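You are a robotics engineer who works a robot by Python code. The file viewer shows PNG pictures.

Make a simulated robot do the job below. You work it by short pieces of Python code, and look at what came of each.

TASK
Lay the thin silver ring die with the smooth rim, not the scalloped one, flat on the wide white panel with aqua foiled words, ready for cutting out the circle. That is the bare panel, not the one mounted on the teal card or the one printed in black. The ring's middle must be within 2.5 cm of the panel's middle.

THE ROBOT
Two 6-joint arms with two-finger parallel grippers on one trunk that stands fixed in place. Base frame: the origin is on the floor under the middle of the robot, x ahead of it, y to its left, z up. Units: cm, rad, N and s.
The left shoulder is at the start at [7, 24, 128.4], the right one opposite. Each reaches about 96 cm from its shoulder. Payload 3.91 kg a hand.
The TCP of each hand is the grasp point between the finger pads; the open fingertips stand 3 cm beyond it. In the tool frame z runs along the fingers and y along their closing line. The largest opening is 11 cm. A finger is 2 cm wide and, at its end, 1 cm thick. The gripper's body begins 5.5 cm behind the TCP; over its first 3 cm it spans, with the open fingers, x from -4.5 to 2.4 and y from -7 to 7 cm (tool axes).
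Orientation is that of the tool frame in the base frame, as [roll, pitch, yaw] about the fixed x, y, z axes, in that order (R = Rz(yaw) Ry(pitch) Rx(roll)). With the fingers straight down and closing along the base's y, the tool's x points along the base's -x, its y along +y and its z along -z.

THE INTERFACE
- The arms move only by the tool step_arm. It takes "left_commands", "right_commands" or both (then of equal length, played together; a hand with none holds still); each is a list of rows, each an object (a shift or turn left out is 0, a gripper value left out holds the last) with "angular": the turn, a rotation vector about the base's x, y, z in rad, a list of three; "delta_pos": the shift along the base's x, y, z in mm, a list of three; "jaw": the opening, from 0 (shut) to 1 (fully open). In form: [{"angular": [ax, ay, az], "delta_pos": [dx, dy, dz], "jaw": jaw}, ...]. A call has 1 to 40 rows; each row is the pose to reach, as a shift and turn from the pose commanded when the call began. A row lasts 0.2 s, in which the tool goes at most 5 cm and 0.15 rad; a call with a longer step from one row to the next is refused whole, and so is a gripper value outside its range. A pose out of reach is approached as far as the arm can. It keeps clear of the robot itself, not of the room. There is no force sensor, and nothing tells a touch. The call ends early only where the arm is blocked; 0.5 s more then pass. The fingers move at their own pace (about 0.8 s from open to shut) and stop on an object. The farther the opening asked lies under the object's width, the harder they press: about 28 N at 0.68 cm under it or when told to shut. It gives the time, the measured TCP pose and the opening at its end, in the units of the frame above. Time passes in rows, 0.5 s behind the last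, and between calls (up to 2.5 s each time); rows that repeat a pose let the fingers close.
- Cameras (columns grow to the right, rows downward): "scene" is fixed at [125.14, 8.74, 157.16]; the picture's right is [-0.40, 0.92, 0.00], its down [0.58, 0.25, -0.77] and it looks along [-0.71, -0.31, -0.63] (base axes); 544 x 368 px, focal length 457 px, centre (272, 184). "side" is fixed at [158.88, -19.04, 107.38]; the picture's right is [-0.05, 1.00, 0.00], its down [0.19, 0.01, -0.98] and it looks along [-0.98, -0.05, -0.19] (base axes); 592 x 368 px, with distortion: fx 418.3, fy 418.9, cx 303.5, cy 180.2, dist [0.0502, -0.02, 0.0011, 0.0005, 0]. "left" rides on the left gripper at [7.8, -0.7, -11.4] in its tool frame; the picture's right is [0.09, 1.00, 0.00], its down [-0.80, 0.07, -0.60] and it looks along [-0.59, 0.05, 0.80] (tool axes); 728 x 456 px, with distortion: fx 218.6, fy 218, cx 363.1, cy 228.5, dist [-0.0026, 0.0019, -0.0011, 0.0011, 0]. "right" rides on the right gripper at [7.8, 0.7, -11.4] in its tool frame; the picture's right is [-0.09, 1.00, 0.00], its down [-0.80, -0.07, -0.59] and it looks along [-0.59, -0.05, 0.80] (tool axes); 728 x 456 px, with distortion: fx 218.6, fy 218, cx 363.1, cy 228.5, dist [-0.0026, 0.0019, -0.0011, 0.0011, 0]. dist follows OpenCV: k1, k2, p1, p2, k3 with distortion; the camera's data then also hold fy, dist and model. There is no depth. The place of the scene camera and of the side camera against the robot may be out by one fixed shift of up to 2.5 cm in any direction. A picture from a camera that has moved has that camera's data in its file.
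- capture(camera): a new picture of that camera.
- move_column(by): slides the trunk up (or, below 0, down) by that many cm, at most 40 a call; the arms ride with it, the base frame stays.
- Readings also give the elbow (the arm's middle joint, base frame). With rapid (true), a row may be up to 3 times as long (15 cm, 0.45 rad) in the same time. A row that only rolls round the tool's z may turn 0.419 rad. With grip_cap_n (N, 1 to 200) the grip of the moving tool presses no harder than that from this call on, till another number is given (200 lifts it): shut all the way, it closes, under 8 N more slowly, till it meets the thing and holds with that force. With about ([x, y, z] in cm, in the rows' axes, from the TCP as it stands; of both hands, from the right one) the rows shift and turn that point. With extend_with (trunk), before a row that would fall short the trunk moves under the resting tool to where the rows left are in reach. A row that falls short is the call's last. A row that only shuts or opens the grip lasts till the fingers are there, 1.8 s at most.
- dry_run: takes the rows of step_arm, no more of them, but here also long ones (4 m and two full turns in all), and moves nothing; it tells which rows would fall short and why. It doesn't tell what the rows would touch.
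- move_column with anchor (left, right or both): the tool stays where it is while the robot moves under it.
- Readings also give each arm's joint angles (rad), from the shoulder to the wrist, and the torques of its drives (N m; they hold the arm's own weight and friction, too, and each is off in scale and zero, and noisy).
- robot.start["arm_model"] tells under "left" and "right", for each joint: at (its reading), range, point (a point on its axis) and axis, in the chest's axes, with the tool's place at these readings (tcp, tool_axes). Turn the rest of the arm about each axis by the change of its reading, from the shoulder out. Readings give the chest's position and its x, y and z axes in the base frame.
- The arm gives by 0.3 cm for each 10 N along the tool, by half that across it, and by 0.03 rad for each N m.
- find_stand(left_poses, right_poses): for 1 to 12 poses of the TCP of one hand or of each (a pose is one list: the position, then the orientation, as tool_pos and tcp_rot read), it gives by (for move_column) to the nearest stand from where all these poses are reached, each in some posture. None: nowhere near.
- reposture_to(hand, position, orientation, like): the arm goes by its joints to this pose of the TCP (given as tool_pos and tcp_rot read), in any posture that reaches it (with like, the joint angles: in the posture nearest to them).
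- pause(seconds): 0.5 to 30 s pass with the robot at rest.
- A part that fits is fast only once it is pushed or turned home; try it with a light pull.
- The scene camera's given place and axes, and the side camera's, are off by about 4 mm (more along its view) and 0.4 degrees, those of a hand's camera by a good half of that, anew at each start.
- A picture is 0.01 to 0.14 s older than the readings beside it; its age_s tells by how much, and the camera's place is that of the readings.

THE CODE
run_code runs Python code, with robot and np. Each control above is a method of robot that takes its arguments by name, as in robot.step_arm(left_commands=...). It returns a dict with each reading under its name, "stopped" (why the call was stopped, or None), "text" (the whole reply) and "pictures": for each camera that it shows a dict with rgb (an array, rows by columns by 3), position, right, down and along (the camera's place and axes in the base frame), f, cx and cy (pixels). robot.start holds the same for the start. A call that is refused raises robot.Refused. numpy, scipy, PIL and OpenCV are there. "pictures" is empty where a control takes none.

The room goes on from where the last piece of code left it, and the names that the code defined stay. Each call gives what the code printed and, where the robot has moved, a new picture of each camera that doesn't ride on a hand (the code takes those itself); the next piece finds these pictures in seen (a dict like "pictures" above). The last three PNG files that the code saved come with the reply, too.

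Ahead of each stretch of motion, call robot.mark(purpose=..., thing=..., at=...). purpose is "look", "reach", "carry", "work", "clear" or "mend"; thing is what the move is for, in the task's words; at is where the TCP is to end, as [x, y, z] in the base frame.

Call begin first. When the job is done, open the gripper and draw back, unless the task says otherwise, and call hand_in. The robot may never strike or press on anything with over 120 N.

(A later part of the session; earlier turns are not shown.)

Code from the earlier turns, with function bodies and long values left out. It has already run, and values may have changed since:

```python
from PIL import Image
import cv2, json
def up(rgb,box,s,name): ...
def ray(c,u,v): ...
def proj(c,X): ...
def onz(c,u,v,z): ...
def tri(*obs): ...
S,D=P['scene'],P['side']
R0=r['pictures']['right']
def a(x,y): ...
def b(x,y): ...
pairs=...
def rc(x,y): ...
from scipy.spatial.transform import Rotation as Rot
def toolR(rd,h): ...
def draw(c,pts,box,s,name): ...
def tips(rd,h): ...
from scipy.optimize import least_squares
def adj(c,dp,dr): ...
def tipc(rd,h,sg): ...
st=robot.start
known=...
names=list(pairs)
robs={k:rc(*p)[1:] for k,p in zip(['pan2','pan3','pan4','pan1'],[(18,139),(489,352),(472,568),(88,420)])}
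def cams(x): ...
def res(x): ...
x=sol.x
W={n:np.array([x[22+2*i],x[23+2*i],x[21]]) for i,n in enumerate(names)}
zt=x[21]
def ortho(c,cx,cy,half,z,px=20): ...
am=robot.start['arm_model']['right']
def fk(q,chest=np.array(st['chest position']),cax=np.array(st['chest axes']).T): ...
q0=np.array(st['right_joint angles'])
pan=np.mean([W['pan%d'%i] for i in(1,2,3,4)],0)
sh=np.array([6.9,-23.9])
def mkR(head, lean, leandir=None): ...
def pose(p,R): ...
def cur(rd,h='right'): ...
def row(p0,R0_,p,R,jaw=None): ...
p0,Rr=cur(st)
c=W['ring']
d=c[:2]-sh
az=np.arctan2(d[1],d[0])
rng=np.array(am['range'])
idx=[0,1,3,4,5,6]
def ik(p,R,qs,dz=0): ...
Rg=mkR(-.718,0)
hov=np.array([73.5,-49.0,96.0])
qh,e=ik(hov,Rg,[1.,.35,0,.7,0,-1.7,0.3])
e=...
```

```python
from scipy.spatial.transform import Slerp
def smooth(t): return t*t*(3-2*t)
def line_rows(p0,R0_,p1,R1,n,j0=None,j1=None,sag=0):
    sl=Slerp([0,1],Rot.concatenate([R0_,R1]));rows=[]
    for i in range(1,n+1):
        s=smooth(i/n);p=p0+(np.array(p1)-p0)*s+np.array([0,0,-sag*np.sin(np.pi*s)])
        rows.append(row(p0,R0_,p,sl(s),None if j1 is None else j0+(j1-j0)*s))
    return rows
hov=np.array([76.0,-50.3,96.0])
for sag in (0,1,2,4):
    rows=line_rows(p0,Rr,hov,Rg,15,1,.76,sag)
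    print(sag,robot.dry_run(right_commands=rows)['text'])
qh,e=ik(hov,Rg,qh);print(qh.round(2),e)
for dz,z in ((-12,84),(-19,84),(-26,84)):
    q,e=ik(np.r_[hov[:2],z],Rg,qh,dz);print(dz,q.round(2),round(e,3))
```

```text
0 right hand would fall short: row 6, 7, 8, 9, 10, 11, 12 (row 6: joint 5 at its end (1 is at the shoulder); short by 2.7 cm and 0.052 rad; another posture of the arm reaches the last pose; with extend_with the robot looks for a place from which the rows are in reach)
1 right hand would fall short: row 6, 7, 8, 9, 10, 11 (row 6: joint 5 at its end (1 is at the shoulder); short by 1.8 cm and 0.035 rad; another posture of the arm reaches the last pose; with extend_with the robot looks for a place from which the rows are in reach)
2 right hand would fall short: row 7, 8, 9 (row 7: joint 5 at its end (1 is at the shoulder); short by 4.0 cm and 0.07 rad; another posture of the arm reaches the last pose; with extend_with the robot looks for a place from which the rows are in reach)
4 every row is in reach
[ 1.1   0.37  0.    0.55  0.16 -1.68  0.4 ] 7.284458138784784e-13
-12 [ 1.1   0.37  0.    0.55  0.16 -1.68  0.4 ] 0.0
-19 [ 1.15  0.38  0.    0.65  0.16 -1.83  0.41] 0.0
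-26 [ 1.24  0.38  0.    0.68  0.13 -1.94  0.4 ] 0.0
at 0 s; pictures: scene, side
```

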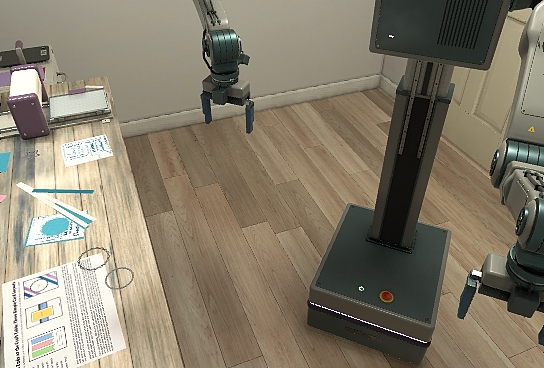

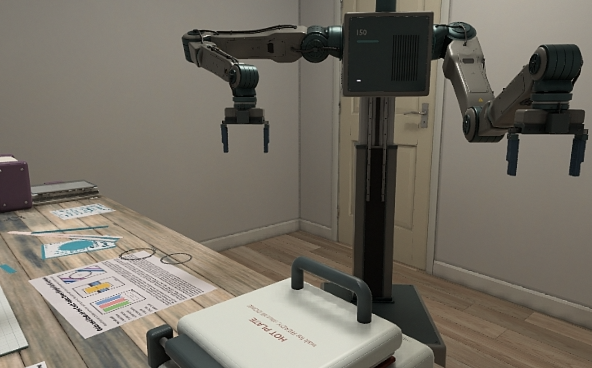

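```python
def approach(sag,lean,n=15):
    sl=Slerp([0,1],Rot.concatenate([Rr,Rg]));rows=[];poses=[]
    for i in range(1,n+1):
        s=smooth(i/n);p=p0+(hov-p0)*s+np.array([0,0,-sag*np.sin(np.pi*s)])
        R=Rot.from_rotvec(-lean*np.sin(np.pi*s)*np.array([-np.sin(az),np.cos(az),0]))*sl(s)
        rows.append(row(p0,Rr,p,R,1+(.76-1)*s));poses.append((p,R))
    return rows,poses
for sag,lean in ((1.5,.15),(2,.2),(3,.2),(2,.28)):
    rows,poses=approach(sag,lean)
    print(sag,lean,robot.dry_run(right_commands=rows)['text'])
    q=q0.copy();q[1]=1.3;q[0]=-.1;out=[]
    for p,R in poses[1:]:
        q,e=ik(p,R,q);out.append(q[idx])
    print(np.array(out).T.round(2))
```

```text
1.5 0.15 every row is in reach
[[-0.18 -0.08  0.02  0.11  0.21  0.32  0.42  0.54  0.65  0.77  0.88  0.99
   1.07  1.1 ]
 [ 1.22  1.09  0.97  0.85  0.76  0.67  0.59  0.53  0.48  0.44  0.41  0.39
   0.38  0.37]
 [ 2.19  2.14  2.07  1.99  1.89  1.78  1.64  1.49  1.32  1.14  0.95  0.77
   0.62  0.55]
 [ 1.17  1.08  0.98  0.87  0.75  0.65  0.55  0.47  0.39  0.32  0.26  0.21
   0.18  0.16]
 [-1.6  -1.72 -1.81 -1.87 -1.9  -1.92 -1.92 -1.91 -1.89 -1.86 -1.82 -1.76
  -1.71 -1.68]
 [ 0.61  0.58  0.54  0.5   0.46  0.44  0.41  0.4   0.39  0.39  0.4   0.4
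   0.4   0.4 ]]
2 0.2 every row is in reach
[[-0.19 -0.1  -0.01  0.09  0.18  0.28  0.39  0.51  0.63  0.75  0.87  0.98
   1.07  1.1 ]
 [ 1.23  1.1   0.98  0.86  0.76  0.68  0.6   0.54  0.49  0.44  0.41  0.39
   0.38  0.37]
 [ 2.19  2.15  2.09  2.01  1.91  1.8   1.67  1.51  1.34  1.16  0.97  0.78
   0.62  0.55]
 [ 1.16  1.07  0.96  0.85  0.73  0.63  0.54  0.46  0.39  0.32  0.27  0.22
   0.18  0.16]
 [-1.59 -1.7  -1.77 -1.82 -1.85 -1.86 -1.86 -1.86 -1.86 -1.84 -1.8  -1.76
  -1.71 -1.68]
 [ 0.61  0.58  0.55  0.51  0.47  0.44  0.42  0.41  0.4   0.4   0.4   0.4
   0.4   0.4 ]]
3 0.2 every row is in reach
[[-0.19 -0.1  -0.01  0.08  0.17  0.27  0.38  0.5   0.62  0.75  0.87  0.98
   1.07  1.1 ]
 [ 1.22  1.09  0.97  0.85  0.75  0.67  0.59  0.53  0.48  0.44  0.41  0.39
   0.38  0.37]
 [ 2.19  2.14  2.08  2.    1.9   1.79  1.66  1.51  1.34  1.15  0.96  0.78
   0.62  0.55]
 [ 1.16  1.06  0.95  0.83  0.72  0.62  0.53  0.46  0.39  0.32  0.27  0.22
   0.18  0.16]
 [-1.59 -1.7  -1.77 -1.81 -1.83 -1.84 -1.84 -1.84 -1.84 -1.83 -1.8  -1.75
  -1.71 -1.68]
 [ 0.61  0.58  0.54  0.5   0.46  0.44  0.42  0.41  0.4   0.4   0.4   0.4
   0.4   0.4 ]]
2 0.28 every row is in reach
[[-0.2  -0.12 -0.03  0.05  0.14  0.24  0.35  0.47  0.6   0.73  0.85  0.97
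   1.06  1.1 ]
 [ 1.24  1.12  1.    0.89  0.78  0.69  0.62  0.55  0.49  0.45  0.42  0.39
   0.38  0.37]
 [ 2.2   2.16  2.11  2.04  1.95  1.84  1.71  1.56  1.39  1.2   1.    0.8
   0.63  0.55]
 [ 1.16  1.06  0.94  0.82  0.71  0.61  0.53  0.46  0.39  0.33  0.27  0.22
   0.18  0.16]
 [-1.57 -1.66 -1.72 -1.76 -1.77 -1.78 -1.79 -1.8  -1.81 -1.81 -1.79 -1.75
  -1.71 -1.68]
 [ 0.62  0.6   0.56  0.53  0.5   0.47  0.45  0.43  0.42  0.41  0.41  0.4
   0.4   0.4 ]]
at 0 s; pictures: scene, side
```

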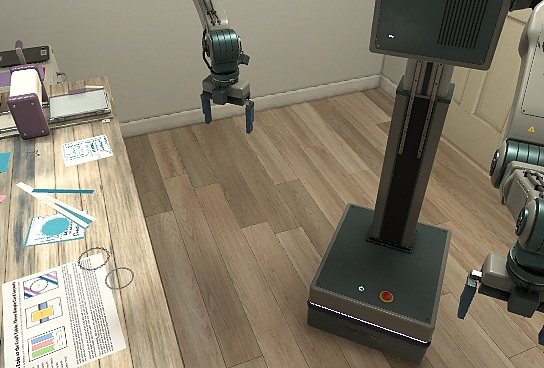

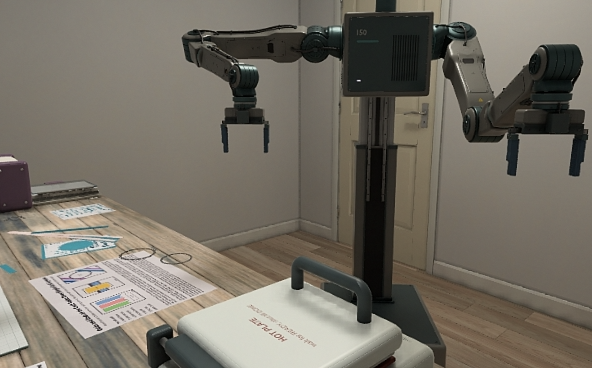

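```python
rows,poses=approach(2,.18)
robot.mark(purpose='reach',thing='thin silver ring die with the smooth rim',at=[78.1,-51.2,79.0])
rd=robot.step_arm(right_commands=rows);print(rd['text'])
cp=robot.capture(camera='right');R1=cp['pictures']['right'];rd1=rd
Image.fromarray(R1['rgb']).resize((1456,912),Image.BICUBIC).save('a.png')
Image.fromarray(ortho(R1,*W['ring'][:2],14,zt,35)).save('b.png')
```

```text
time_s: 5.0
left_tool_pos: [72.46, 23.95, 96.32]
left_tcp_rot: [3.14, -0.001, 3.141]
left_gripper_width: 11.0
left_joint angles: [0.829, 0.0, 0.0, 1.183, 0.0, -2.009, 0.0]
left_joint torques: [16.12, 1.88, 1.35, 8.14, 0.33, 0.21, -0.09]
left_elbow: [38.51, 23.88, 101.91]
right_tool_pos: [75.56, -50.25, 96.33]
right_tcp_rot: [-3.14, -0.003, 2.421]
right_gripper_width: 8.4
right_joint angles: [1.058, 0.379, 0.0, 0.656, 0.185, -1.742, 0.419]
right_joint torques: [20.33, 5.48, -0.25, 8.84, 0.33, -0.1, 0.36]
right_elbow: [41.19, -39.07, 111.29]
right joints allow a turn about the tool's z of: [2.443, -3.316]
trunk travel left (down, up): [-77.9, 16.1]
chest position: [0.58, -0.23, 128.25]
chest axes: [[1.0, 0.0, -0.0041], [0.0, 1.0, 0.0009], [0.0041, -0.0009, 1.0]]
at 5 s; pictures: scene, side, a.png, b.png
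```

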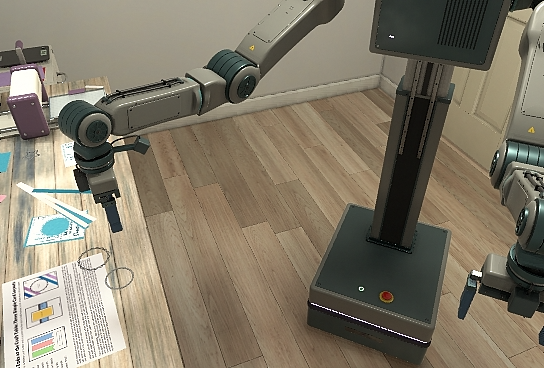

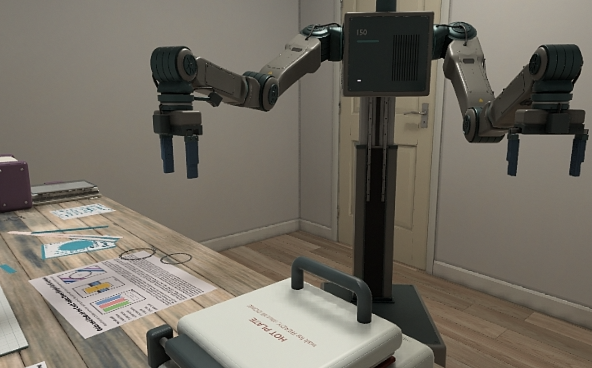

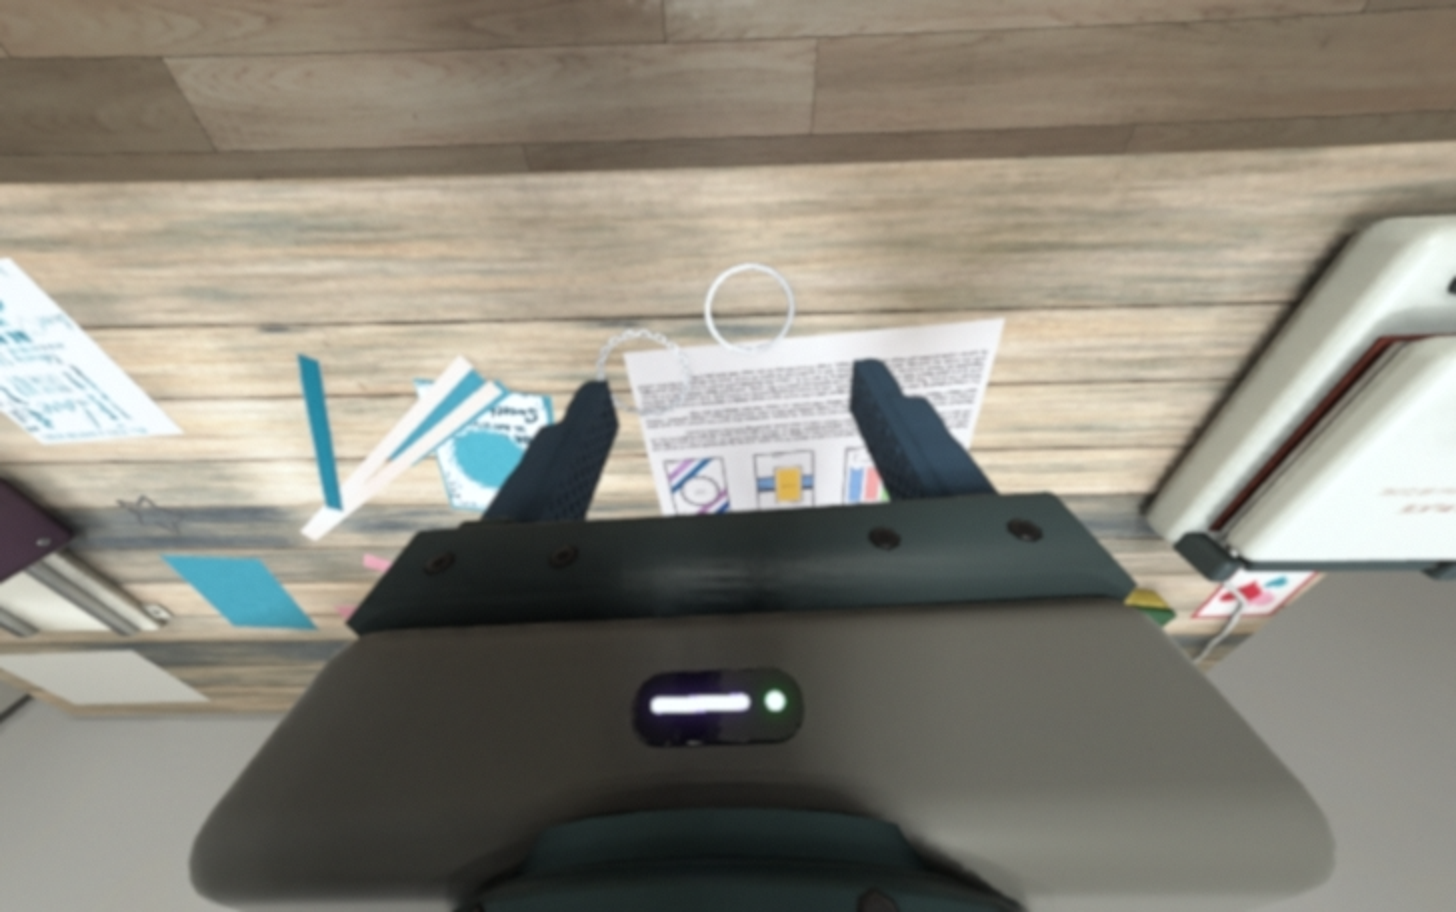

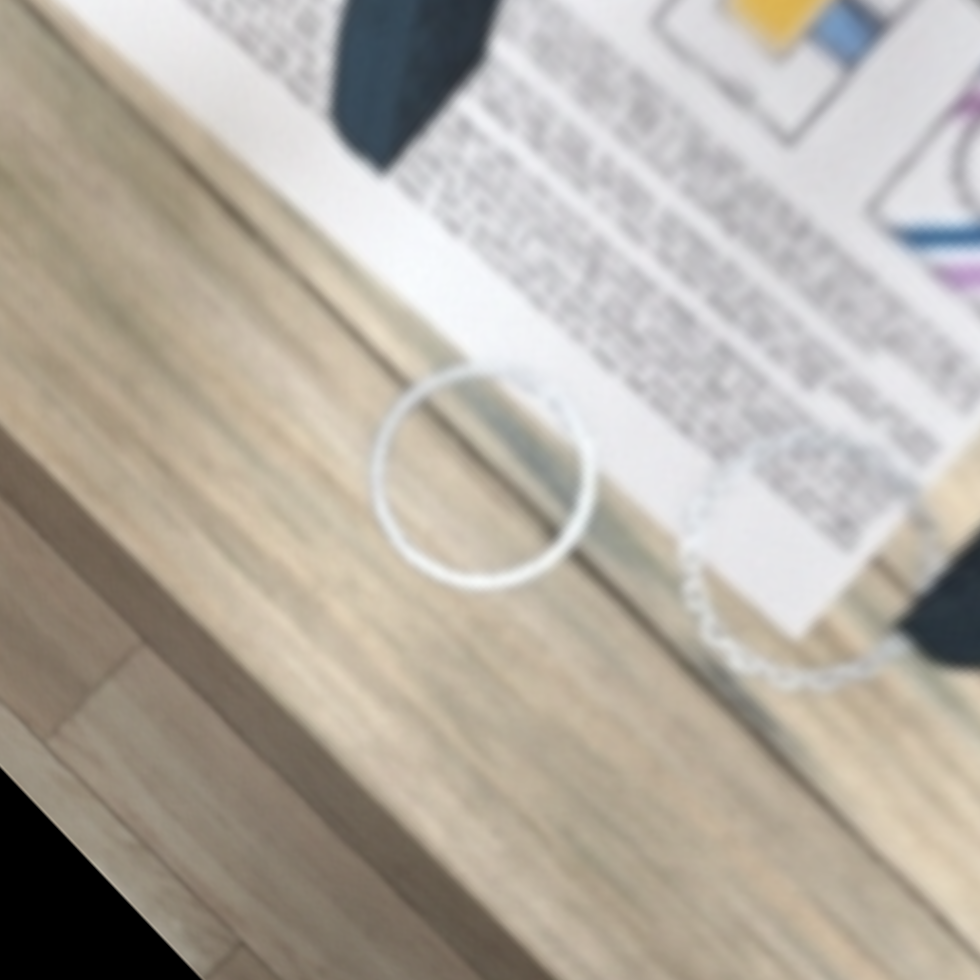

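```python
rd=robot.move_column(by=-12.5);print(rd['stopped'],rd['right_tool_pos'],rd['chest position'])
R2=robot.capture(camera='right')['pictures']['right'];rd2=rd
rd=robot.move_column(by=-13.5,anchor='right');print(rd['text'])
R3=robot.capture(camera='right')['pictures']['right'];rd3=rd
Image.fromarray(R3['rgb']).resize((1456,912),Image.BICUBIC).save('a.png')
Image.fromarray(np.hstack([ortho(c,*W['ring'][:2],7,zt,50) for c in (R2,R3)])).save('b.png')
```

```text
None [75.62, -50.25, 83.87] [0.47, -0.1, 115.93]
time_s: 9.8
left_tool_pos: [72.26, 23.83, 70.32]
left_tcp_rot: [3.14, -0.001, 3.141]
left_gripper_width: 11.0
left_joint angles: [0.829, 0.0, 0.0, 1.18, -0.002, -2.005, 0.0]
left_joint torques: [15.09, 0.62, 1.01, 9.93, 0.18, 0.31, -0.04]
left_elbow: [38.47, 23.99, 76.38]
right_tool_pos: [75.62, -50.22, 83.88]
right_tcp_rot: [-3.14, -0.005, 2.421]
right_gripper_width: 8.4
right_joint angles: [1.206, 0.391, 0.0, 0.747, 0.148, -1.974, 0.412]
right_joint torques: [20.28, 4.68, -0.12, 8.53, 0.26, 0.07, 0.22]
right_elbow: [43.35, -39.62, 90.75]
trunk travel left (down, up): [-51.9, 42.1]
chest position: [0.37, -0.09, 102.38]
chest axes: [[1.0, 0.0, -0.0041], [0.0, 1.0, 0.0008], [0.0041, -0.0008, 1.0]]
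at 10 s; pictures: scene, side, a.png, b.png
```

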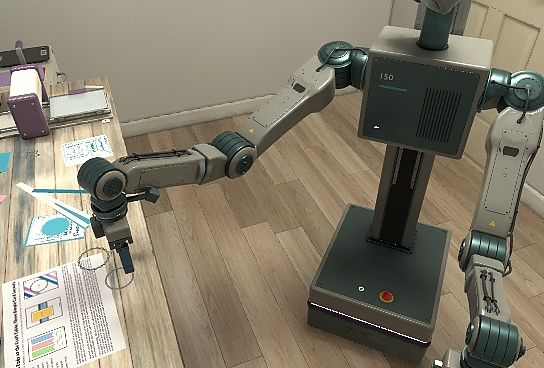

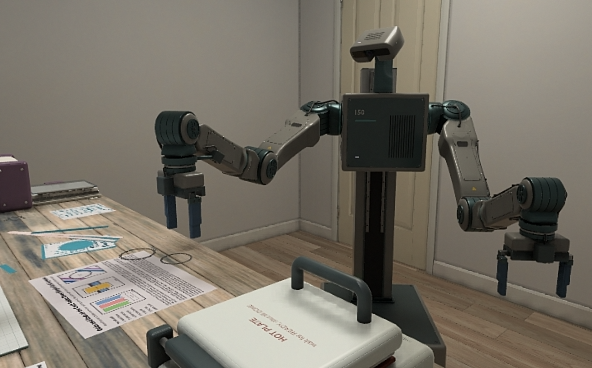

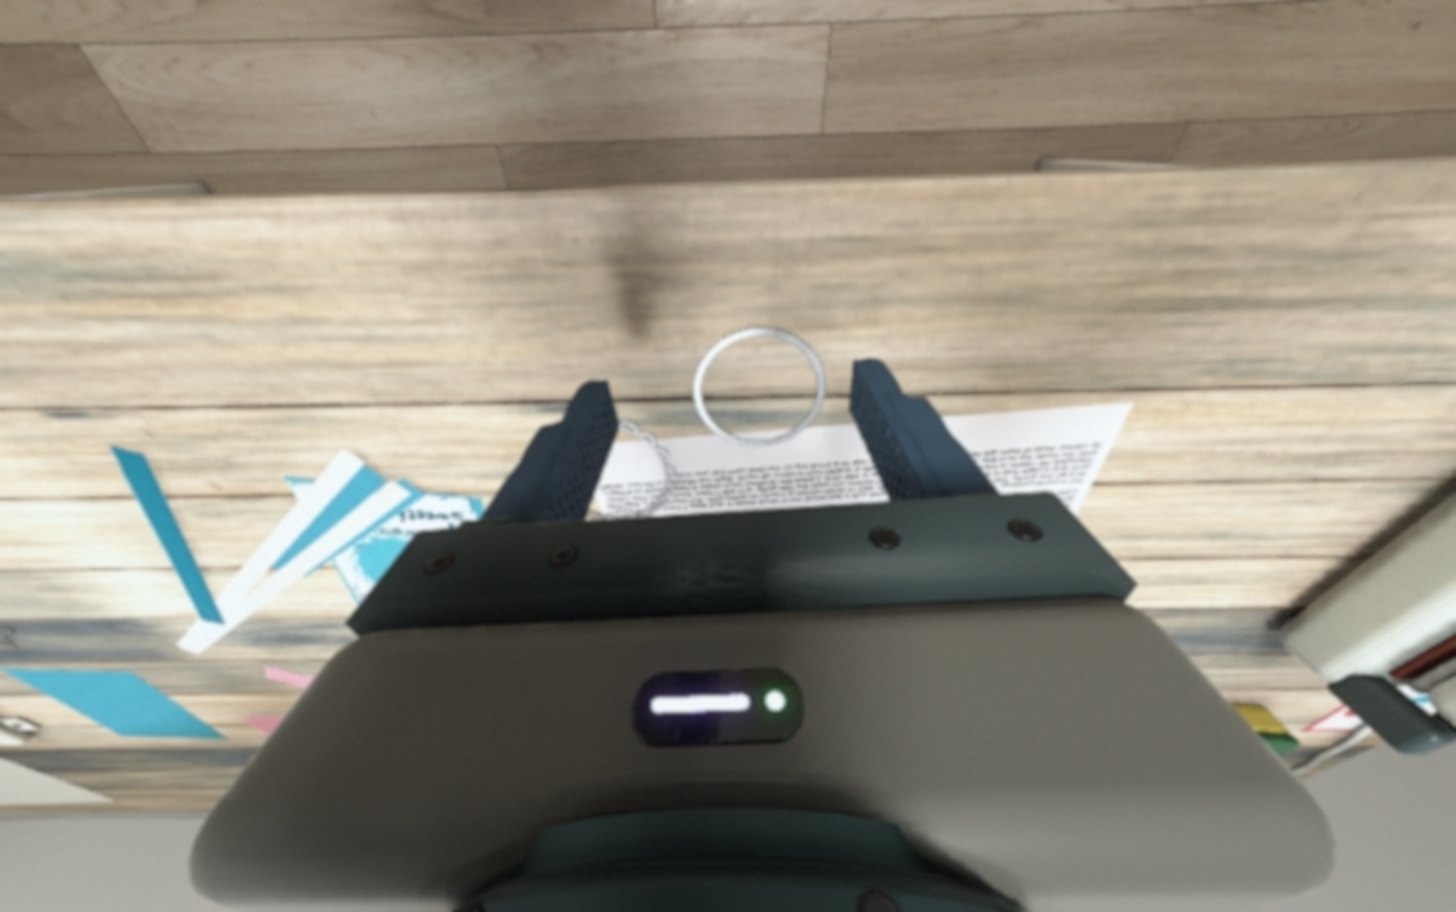

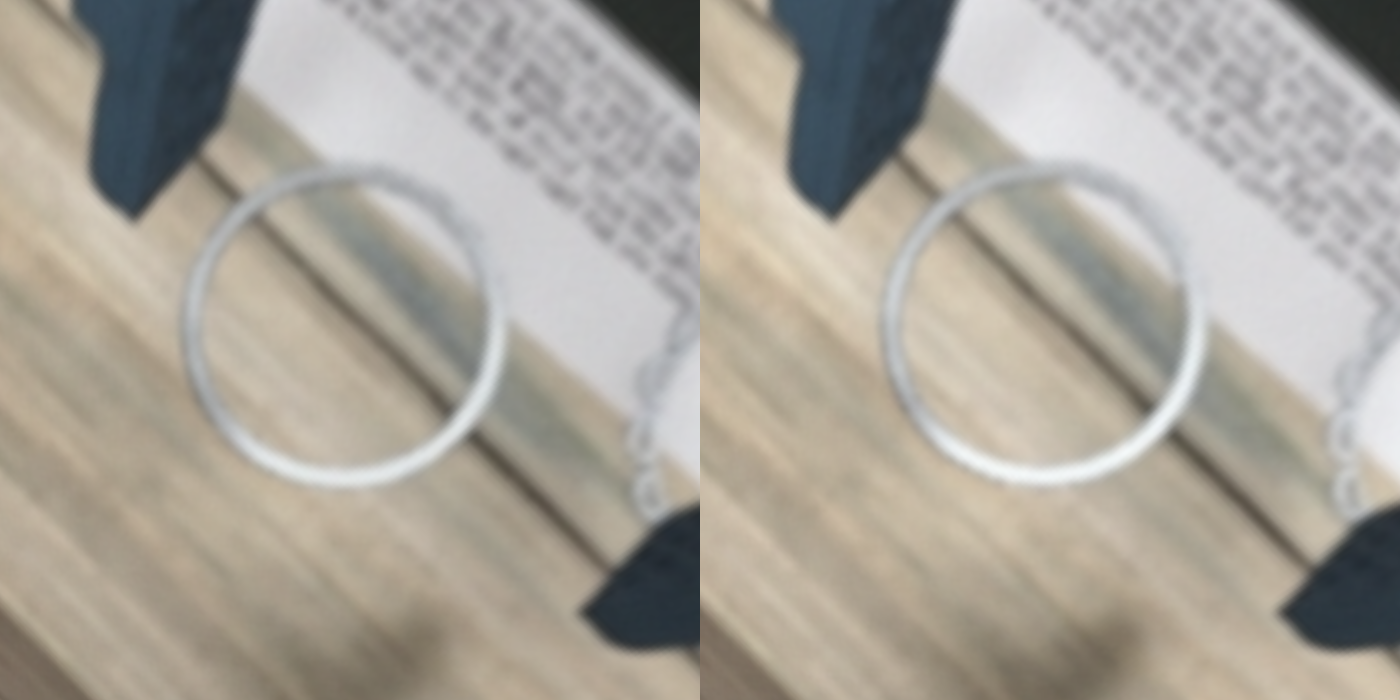

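```python
from scipy import ndimage as ndi
def gmask(c):
    m=np.ones(c['rgb'].shape[:2],np.uint8)
    poly=np.array([[0,456],[85,456],[85,410],[168,308],[205,260],[235,255],[265,210],[290,183],[310,183],[316,212],[300,254],[438,245],[420,205],[422,174],[446,174],[470,198],[503,242],[535,242],[575,292],[675,420],[675,456]])
    cv2.fillPoly(m,[poly],0);return m
def gray_ortho(c,cx,cy,half,z,px):
    g=cv2.cvtColor(ortho(c,cx,cy,half,z,px),cv2.COLOR_RGB2GRAY).astype(np.float32)
    return g
def valid(c,cx,cy,half,z,hand):
    cc=dict(c);cc['rgb']=(gmask(c) if hand else np.ones(c['rgb'].shape[:2],np.uint8))*255
    return ortho(cc,cx,cy,half,z,4).min()>200
def match(cA,cB,cx,cy,half=2.5,z=76.09,px=20,sr=1.,blur=2):
    A=gray_ortho(cA,cx,cy,half,z,px);B=gray_ortho(cB,cx,cy,half+sr,z,px)
    f=lambda g:ndi.gaussian_filter(g,blur)-ndi.gaussian_filter(g,14)
    A=f(A);B=f(B)
    M=cv2.matchTemplate(B,A,cv2.TM_CCOEFF_NORMED);i,j=np.unravel_index(M.argmax(),M.shape)
    if min(i,j)<1 or max(i,j)>M.shape[0]-2:return None
    H=np.array([[M[i+1,j]+M[i-1,j]-2*M[i,j],(M[i+1,j+1]+M[i-1,j-1]-M[i+1,j-1]-M[i-1,j+1])/4],[0,M[i,j+1]+M[i,j-1]-2*M[i,j]]]);H[1,0]=H[0,1]
    g=np.array([M[i+1,j]-M[i-1,j],M[i,j+1]-M[i,j-1]])/2
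    ev=np.linalg.eigvalsh(-H)
    if ev[0]<=0:return None
    d=np.array([i,j])-np.linalg.solve(H,g)-sr*px
    return -d/px,M.max(),ev
mt=[]
for cx in np.arange(50,104,2.5):
  for cy in np.arange(-95,-25,2.5):
    if cx-cy<123:continue
    if valid(R1,cx,cy,2.6,zt,1) and valid(R3,cx,cy,3.0,zt,1):
        m=match(R1,R3,cx,cy)
        if m and m[1]>.88 and m[2][0]>0.12*m[2][1]:
            mt.append((cx,cy,*m[0],m[1]))
mt=np.array(mt);print(mt.round(2))
T=tips(rd3,'right')
draw(R3,T,(260,160,480,270),6,'a.png');
```

```text
[[ 5.50e+01 -8.25e+01  2.00e-02 -2.20e-01  9.20e-01]
 [ 5.50e+01 -8.00e+01  1.00e-02 -2.40e-01  9.20e-01]
 [ 5.50e+01 -7.75e+01 -3.00e-02 -2.10e-01  9.60e-01]
 [ 5.50e+01 -7.50e+01 -7.00e-02 -2.60e-01  9.70e-01]
 [ 5.75e+01 -8.75e+01  1.00e-02 -3.40e-01  9.10e-01]
 [ 5.75e+01 -8.50e+01 -2.00e-02 -2.30e-01  9.50e-01]
 [ 5.75e+01 -8.25e+01 -1.00e-02 -2.40e-01  9.70e-01]
 [ 5.75e+01 -8.00e+01 -1.00e-02 -2.80e-01  9.80e-01]
 [ 5.75e+01 -7.75e+01 -2.00e-02 -2.50e-01  9.80e-01]
 [ 5.75e+01 -7.50e+01 -4.00e-02 -2.50e-01  9.70e-01]
 [ 6.00e+01 -9.50e+01 -3.00e-02 -5.70e-01  9.50e-01]
 [ 6.00e+01 -9.25e+01  7.00e-02 -5.70e-01  9.10e-01]
 [ 6.00e+01 -8.75e+01  0.00e+00 -3.90e-01  9.80e-01]
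 [ 6.00e+01 -8.00e+01 -3.00e-02 -2.70e-01  9.10e-01]
 [ 6.00e+01 -7.75e+01 -6.00e-02 -3.10e-01  9.40e-01]
 [ 6.25e+01 -9.50e+01 -0.00e+00 -6.20e-01  9.80e-01]
 [ 6.25e+01 -9.25e+01  2.00e-02 -5.80e-01  9.80e-01]
 [ 6.25e+01 -8.75e+01 -3.00e-02 -4.40e-01  9.20e-01]
 [ 6.25e+01 -8.50e+01  0.00e+00 -3.80e-01  9.10e-01]
 [ 6.25e+01 -7.75e+01  1.20e-01 -1.30e-01  9.50e-01]
 [ 6.25e+01 -7.50e+01  8.00e-02 -1.90e-01  9.20e-01]
 [ 6.25e+01 -7.25e+01  1.00e-02 -2.40e-01  9.20e-01]
 [ 6.50e+01 -9.50e+01  0.00e+00 -5.70e-01  9.70e-01]
 [ 6.50e+01 -9.25e+01 -4.00e-02 -6.60e-01  9.30e-01]
 [ 6.50e+01 -6.75e+01  4.00e-02 -1.70e-01  9.40e-01]
 [ 6.75e+01 -6.75e+01  4.00e-02 -2.80e-01  9.60e-01]
 [ 7.75e+01 -5.25e+01  1.00e-01 -9.00e-02  9.60e-01]
 [ 8.00e+01 -5.25e+01  1.00e-01 -1.10e-01  9.10e-01]
 [ 9.25e+01 -4.00e+01  2.20e-01  2.00e-02  9.40e-01]]
at 10 s; pictures: a.png
```

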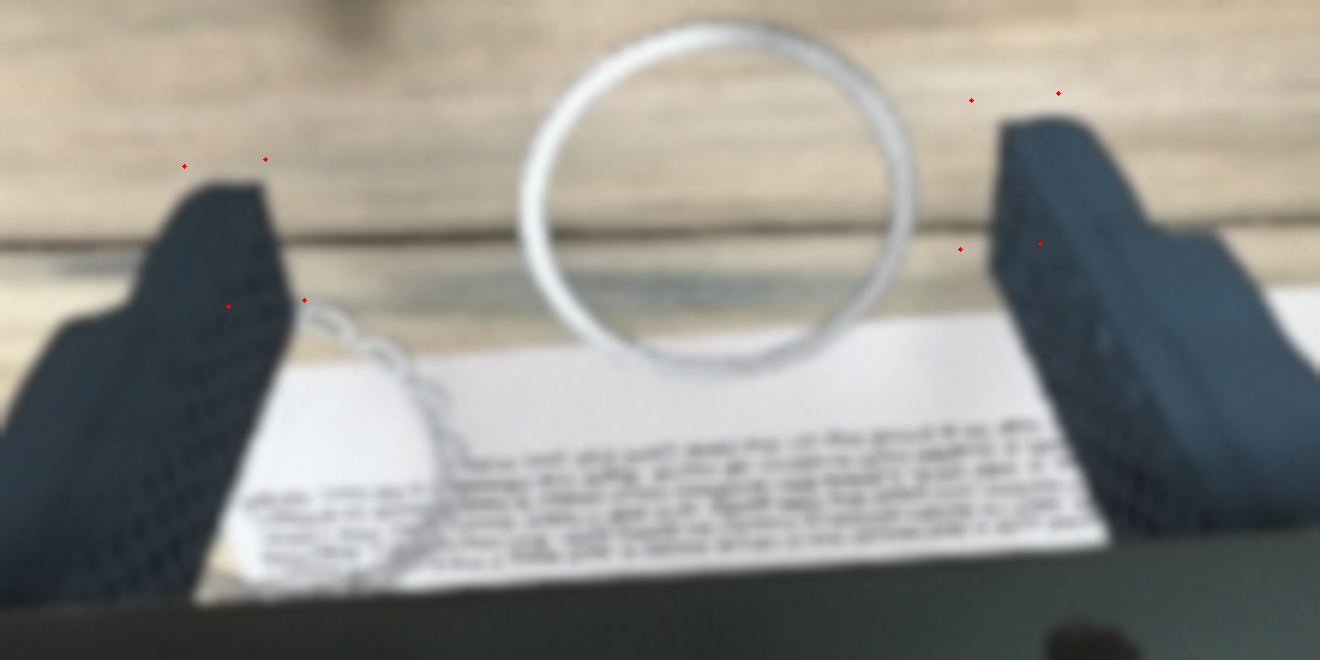

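```python
np.set_printoptions(suppress=True,linewidth=150)
def hadj(c,m):
    B=np.array([c['right'],c['down'],c['along']]).T
    return adj(c,B@m[:3],B@m[3:6])
# observations: list of dict cam->uv
tracks=[]
for n in names:
    t={'S':(pairs[n][0][1:],.6),'D':(pairs[n][1][1:],.6)}
    if n in robs:t['R0']=(robs[n],.8)
    tracks.append((n,t,W[n][:2]))
h2=lambda x,y:((x/2-.5,y/2-.5),.8)
TD={n:t for n,t,_ in tracks}
TD['sheetA']['R1']=h2(624,354);TD['sheetB']['R1']=h2(1005,319);TD['sheetB']['R3']=h2(1135,402)
TD['pan3']['R1']=h2(9,258);TD['pan4']['R1']=h2(182,433)
for cx,cy,dx,dy,_ in mt:
    tracks.append(('m',{'R1':(proj(R1,[cx,cy,zt])[0],.5),'R3':(proj(R3,[cx+dx,cy+dy,zt])[0],.5)},np.array([cx,cy])))
def ringfit(c,c0,z,sign,r0=3.05):
    th=np.linspace(0,2*np.pi,72,endpoint=False);rr=np.linspace(r0-.7,r0+.7,57)
    g=cv2.cvtColor(c['rgb'],cv2.COLOR_RGB2LAB).astype(np.float32)
    ch=-g[...,2] if sign>0 else -g[...,0]
    pts=[]
    for t in th:
        X=np.c_[c0[0]+rr*np.cos(t),c0[1]+rr*np.sin(t),np.full(len(rr),z)];uv=proj(c,X)
        v=ndi.map_coordinates(ch,[uv[:,1],uv[:,0]],order=3);k=v.argmax()
        if 3<k<53 and v[k]-max(v[0],v[-1])>4: pts.append(X[k,:2])
    pts=np.array(pts)
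    s=least_squares(lambda p:np.linalg.norm(pts-p[:2],axis=1)-p[2],[*c0[:2],r0],loss='soft_l1',f_scale=.05)
    return s.x,len(pts)
for k,c in (('R1',R1),('R3',R3)):
    f,n=ringfit(c,[78.55,-51.05],zt,1);print(k,f,n);TD['ring'][k]=(proj(c,[f[0],f[1],zt])[0],.4)
def tipcorner(rd,sg,xs): return np.array(rd['right_tool_pos'])+toolR(rd,'right')@[xs,sg*rd['right_gripper_width']/2,3]
c6=lambda x,y:(260+x/6-.5,160+y/6-.5)
fobs=[('R3',rd3,-1,1,c6(263,183)),('R3',rd3,1,1,c6(1001,122)),('R3',rd3,1,-1,c6(990,270)),('R3',rd3,-1,-1,c6(297,318))]
def cams2(x):
    C={'S':adj(S,x[0:3]+x[3:6],x[6:9]),'D':adj(D,x[0:3]+x[9:12],x[12:15])}
    for i,(k,c) in enumerate((('R0',R0),('R1',R1),('R3',R3))):
        C[k]=adj(hadj(c,x[15:21]),x[22+6*i:25+6*i],x[25+6*i:28+6*i])
    return C
def res2(x,usef=True):
    C=cams2(x);o=[x[0:3]/1.5,x[3:6]/.3,x[6:9]/.005,x[9:12]/.3,x[12:15]/.005,x[15:18]/[.2,.2,.35],x[18:21]/.004,(x[22:40].reshape(3,6)/[.03,.03,.03,.001,.001,.001]).ravel()]
    for k,X,uv in known: o.append((proj(C[k],X)[0]-uv)/.7)
    for i,(n,t,_) in enumerate(tracks):
        X=np.array([x[40+2*i],x[41+2*i],x[21]+(.1 if n in('ring','scal') else 0)])
        for k,(uv,sd) in t.items():o.append((proj(C[k],X)[0]-uv)/sd)
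    if usef:
        for k,rd_,sg,xs,uv in fobs:o.append((proj(hadj(R3,x[15:21]),tipcorner(rd_,sg,xs))[0]-uv)/1.2)
    return np.concatenate(o)
x0=np.r_[x[:15],np.zeros(6),zt,np.zeros(18),np.concatenate([t[2] for t in tracks])]
for usef in (False,True):
    s2=least_squares(res2,x0,args=(usef,),loss='soft_l1');x2=s2.x
    print(s2.cost,len(s2.fun),x2[15:22].round(4),np.sqrt(np.diag(np.linalg.inv(s2.jac.T@s2.jac)))[15:22].round(3))
    W2={n:np.array([x2[40+2*i],x2[41+2*i],x2[21]]) for i,(n,_,_) in enumerate(tracks) if n!='m'}
    print(W2['ring'],np.mean([W2['pan%d'%i] for i in(1,2,3,4)],0),s2.fun[-8:].round(1))
```

```text
R1 [ 78.47903574 -50.98710002   3.02577894] 48
R3 [ 78.59316681 -51.05534991   3.048282  ] 50
16.334473675341883 235 [-0.1315 -0.0737  0.3257  0.0015 -0.0014 -0.0011 76.1953] [0.166 0.154 0.176 0.003 0.003 0.002 0.16 ]
[ 78.29394974 -51.07288418  76.19531107] [ 40.95182619 -92.5604174   76.19531107] [-0.3  0.   0.2 -0.  -0.3  0.   0.2  0. ]
19.443860675218858 243 [-0.1179 -0.2887  0.5155  0.0018 -0.0022 -0.002  75.9741] [0.071 0.07  0.136 0.003 0.003 0.002 0.114]
[ 78.21398078 -51.02383007  75.97408208] [ 40.89150574 -92.5708599   75.97408208] [ 0.6 -0.8 -0.4 -0.6 -0.8  0.1  1.4  0.5]
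at 10 s; pictures: none, as the robot has not moved
```

```python
pc,Rc=cur(rd3)
g=np.array([78.2,-51.03,78.9])
n=10;rows=[];sl=Slerp([0,1],Rot.concatenate([Rc,Rg]))
for i in range(1,n+1):
    t=i/n;sxy=smooth(min(1,t/.65));sz=1-(1-t)**2*(1+1.2*t)
    p=np.r_[pc[:2]+(g[:2]-pc[:2])*sxy,pc[2]+(g[2]-pc[2])*sz]
    rows.append(row(pc,Rc,p,sl(sxy),.72))
print(np.array([r_['delta_pos'] for r_ in rows]).round(1))
dr=robot.dry_run(right_commands=rows)['text'];print(dr)
if 'every row' in dr:
    robot.mark(purpose='reach',thing='thin silver ring die with the smooth rim',at=g.tolist())
    rd4=robot.step_arm(right_commands=rows);print(rd4['text'])
    R4=robot.capture(camera='right')['pictures']['right']
    draw(hadj(R4,x2[15:21]),tips(rd4,'right'),(260,140,480,270),6,'a.png')
```

```text
[[  1.6  -0.5  -4.6]
 [  5.8  -1.8 -10.3]
 [ 11.4  -3.6 -16.6]
 [ 17.3  -5.4 -23.3]
 [ 22.3  -7.  -29.9]
 [ 25.4  -8.  -36.1]
 [ 25.8  -8.1 -41.6]
 [ 25.8  -8.1 -45.9]
 [ 25.8  -8.1 -48.8]
 [ 25.8  -8.1 -49.8]]
every row is in reach
time_s: 12.1
left_tool_pos: [72.22, 23.85, 70.29]
left_tcp_rot: [3.14, -0.001, 3.141]
left_gripper_width: 11.0
left_joint angles: [0.829, 0.0, 0.0, 1.178, -0.002, -2.004, 0.0]
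left_joint torques: [17.02, 1.02, 1.4, 9.16, 0.38, 0.15, 0.03]
left_elbow: [38.47, 23.99, 76.38]
right_tool_pos: [78.24, -51.0, 79.03]
right_tcp_rot: [-3.141, 0.01, 2.43]
right_gripper_width: 7.91
right_joint angles: [1.279, 0.372, 0.0, 0.464, 0.105, -1.749, 0.375]
right_joint torques: [18.77, 1.92, -0.54, 8.19, 0.36, -0.06, 0.29]
right_elbow: [44.22, -38.82, 93.35]
right joints allow a turn about the tool's z of: [2.618, -3.316]
trunk travel left (down, up): [-51.9, 42.1]
chest position: [0.4, -0.05, 102.45]
chest axes: [[1.0, 0.0, -0.0035], [0.0, 1.0, 0.0004], [0.0035, -0.0004, 1.0]]
at 12 s; pictures: scene, side, a.png
```

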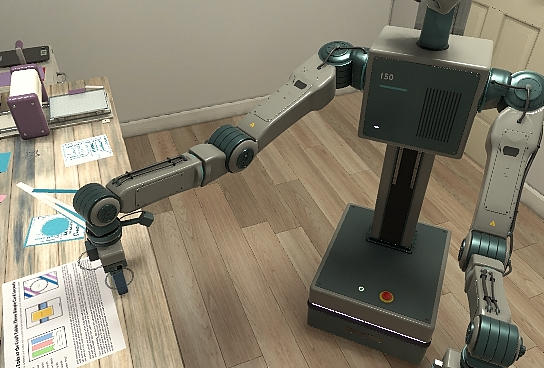

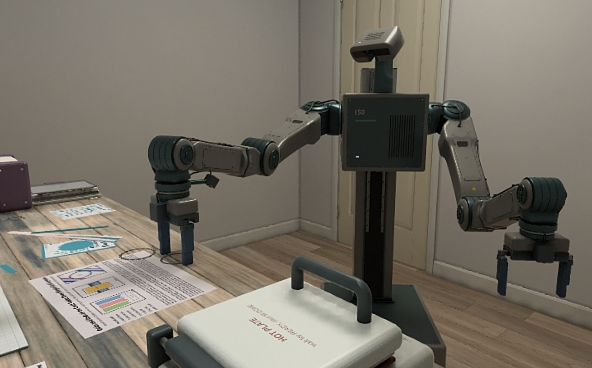

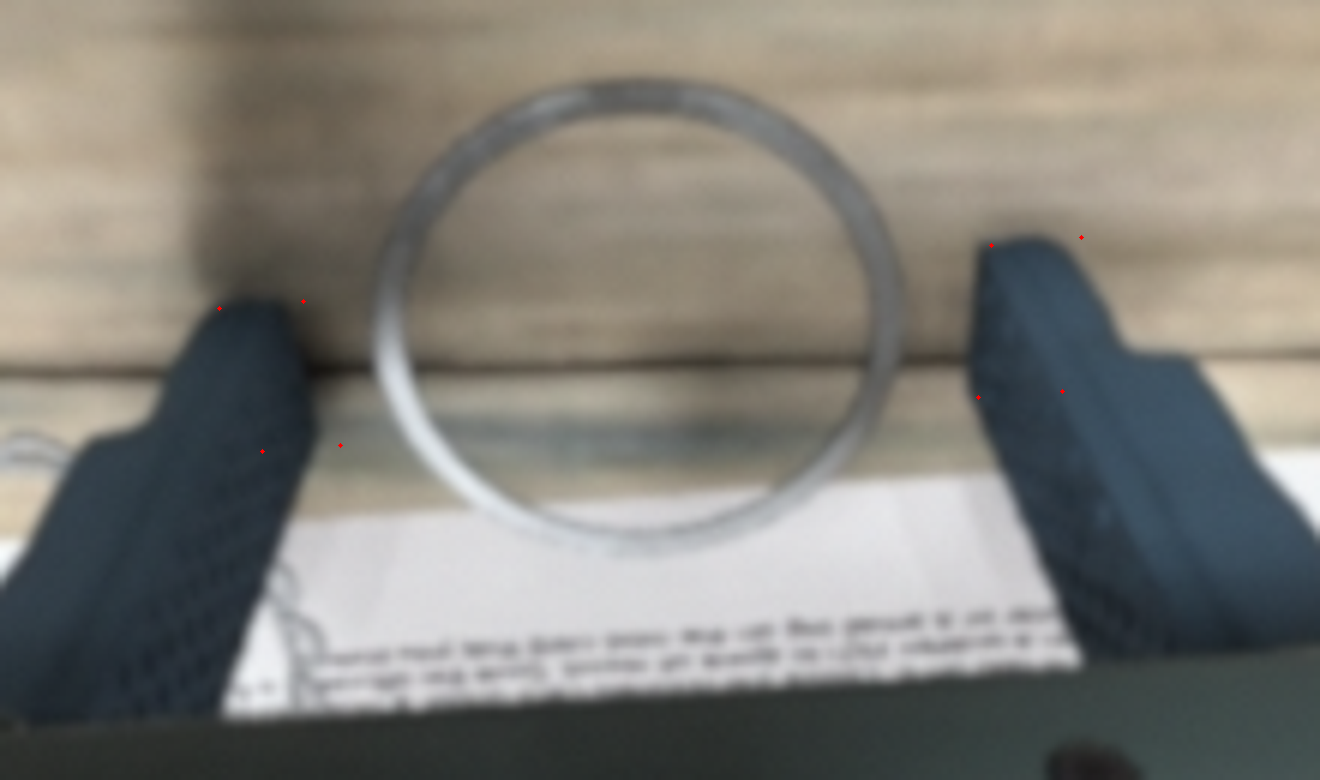

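```python
robot.mark(purpose='reach',thing='thin silver ring die with the smooth rim',at=[78.2,-51.0,79.0])
rd5=robot.step_arm(right_commands=[{'jaw':0}],grip_cap_n=12);print(rd5['text'])
R5=robot.capture(camera='right')['pictures']['right']
up(R5['rgb'],(260,140,480,270),6,'a.png')
```

```text
time_s: 13.8
left_tool_pos: [72.23, 23.86, 70.3]
left_tcp_rot: [3.14, -0.001, 3.141]
left_gripper_width: 11.0
left_joint angles: [0.829, 0.0, 0.0, 1.178, -0.002, -2.004, 0.0]
left_joint torques: [15.53, 0.43, 1.12, 9.36, 0.25, 0.21, -0.03]
left_elbow: [38.47, 23.99, 76.38]
right_tool_pos: [78.35, -51.01, 79.0]
right_tcp_rot: [-3.141, 0.009, 2.43]
right_gripper_width: 6.28
right_joint angles: [1.279, 0.372, 0.0, 0.464, 0.103, -1.749, 0.375]
right_joint torques: [19.39, 4.2, -0.21, 7.5, 0.1, 0.05, 0.15]
right_elbow: [44.22, -38.82, 93.35]
right joints allow a turn about the tool's z of: [2.618, -3.316]
trunk travel left (down, up): [-51.9, 42.1]
chest position: [0.39, -0.03, 102.44]
chest axes: [[1.0, 0.0001, -0.0034], [-0.0001, 1.0, 0.0002], [0.0034, -0.0002, 1.0]]
at 14 s; pictures: scene, side, a.png
```

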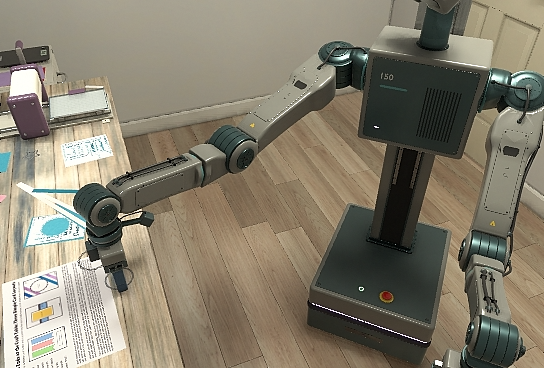

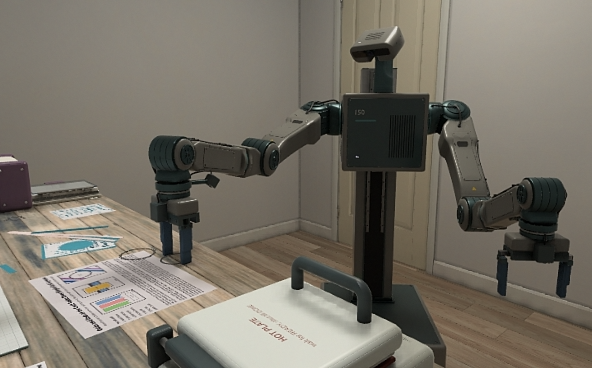

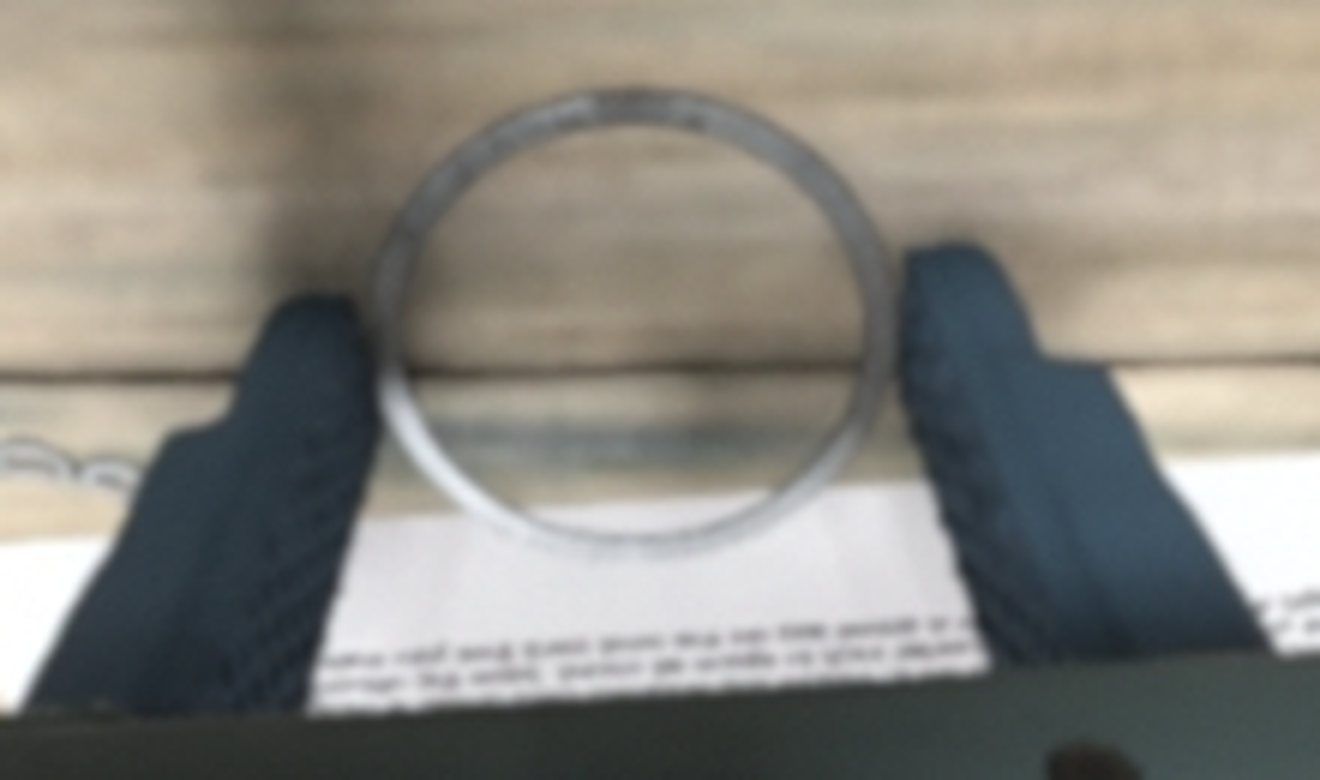

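```python
robot.mark(purpose='carry',thing='thin silver ring die with the smooth rim',at=[41.1,-92.2,79.1])
g2=g+[-.5,0,4.2]
rows=line_rows(g,Rg,g2,Rg,5)
rd6=robot.step_arm(right_commands=rows);print(rd6['text'])
R6=robot.capture(camera='right')['pictures']['right']
up(R6['rgb'],(260,140,480,270),6,'a.png')
up(robot.capture(camera='side')['pictures']['side']['rgb'],(110,200,230,290),8,'b.png')
```

```text
time_s: 15.2
left_tool_pos: [72.26, 23.83, 70.27]
left_tcp_rot: [3.14, -0.001, 3.141]
left_gripper_width: 11.0
left_joint angles: [0.829, 0.0, 0.0, 1.178, -0.002, -2.005, 0.0]
left_joint torques: [16.84, 0.45, 2.64, 9.26, 0.33, 0.21, -0.07]
left_elbow: [38.47, 23.99, 76.38]
right_tool_pos: [77.67, -51.13, 82.88]
right_tcp_rot: [-3.141, 0.009, 2.43]
right_gripper_width: 6.28
right_joint angles: [1.286, 0.38, 0.0, 0.56, 0.106, -1.852, 0.377]
right_joint torques: [21.61, 4.19, -0.58, 8.81, 0.25, -0.12, 0.2]
right_elbow: [44.0, -39.0, 93.92]
right joints allow a turn about the tool's z of: [2.618, -3.316]
trunk travel left (down, up): [-51.9, 42.1]
chest position: [0.34, -0.05, 102.48]
chest axes: [[1.0, 0.0, -0.0042], [0.0, 1.0, 0.0008], [0.0042, -0.0008, 1.0]]
at 15 s; pictures: scene, side, a.png, b.png
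```

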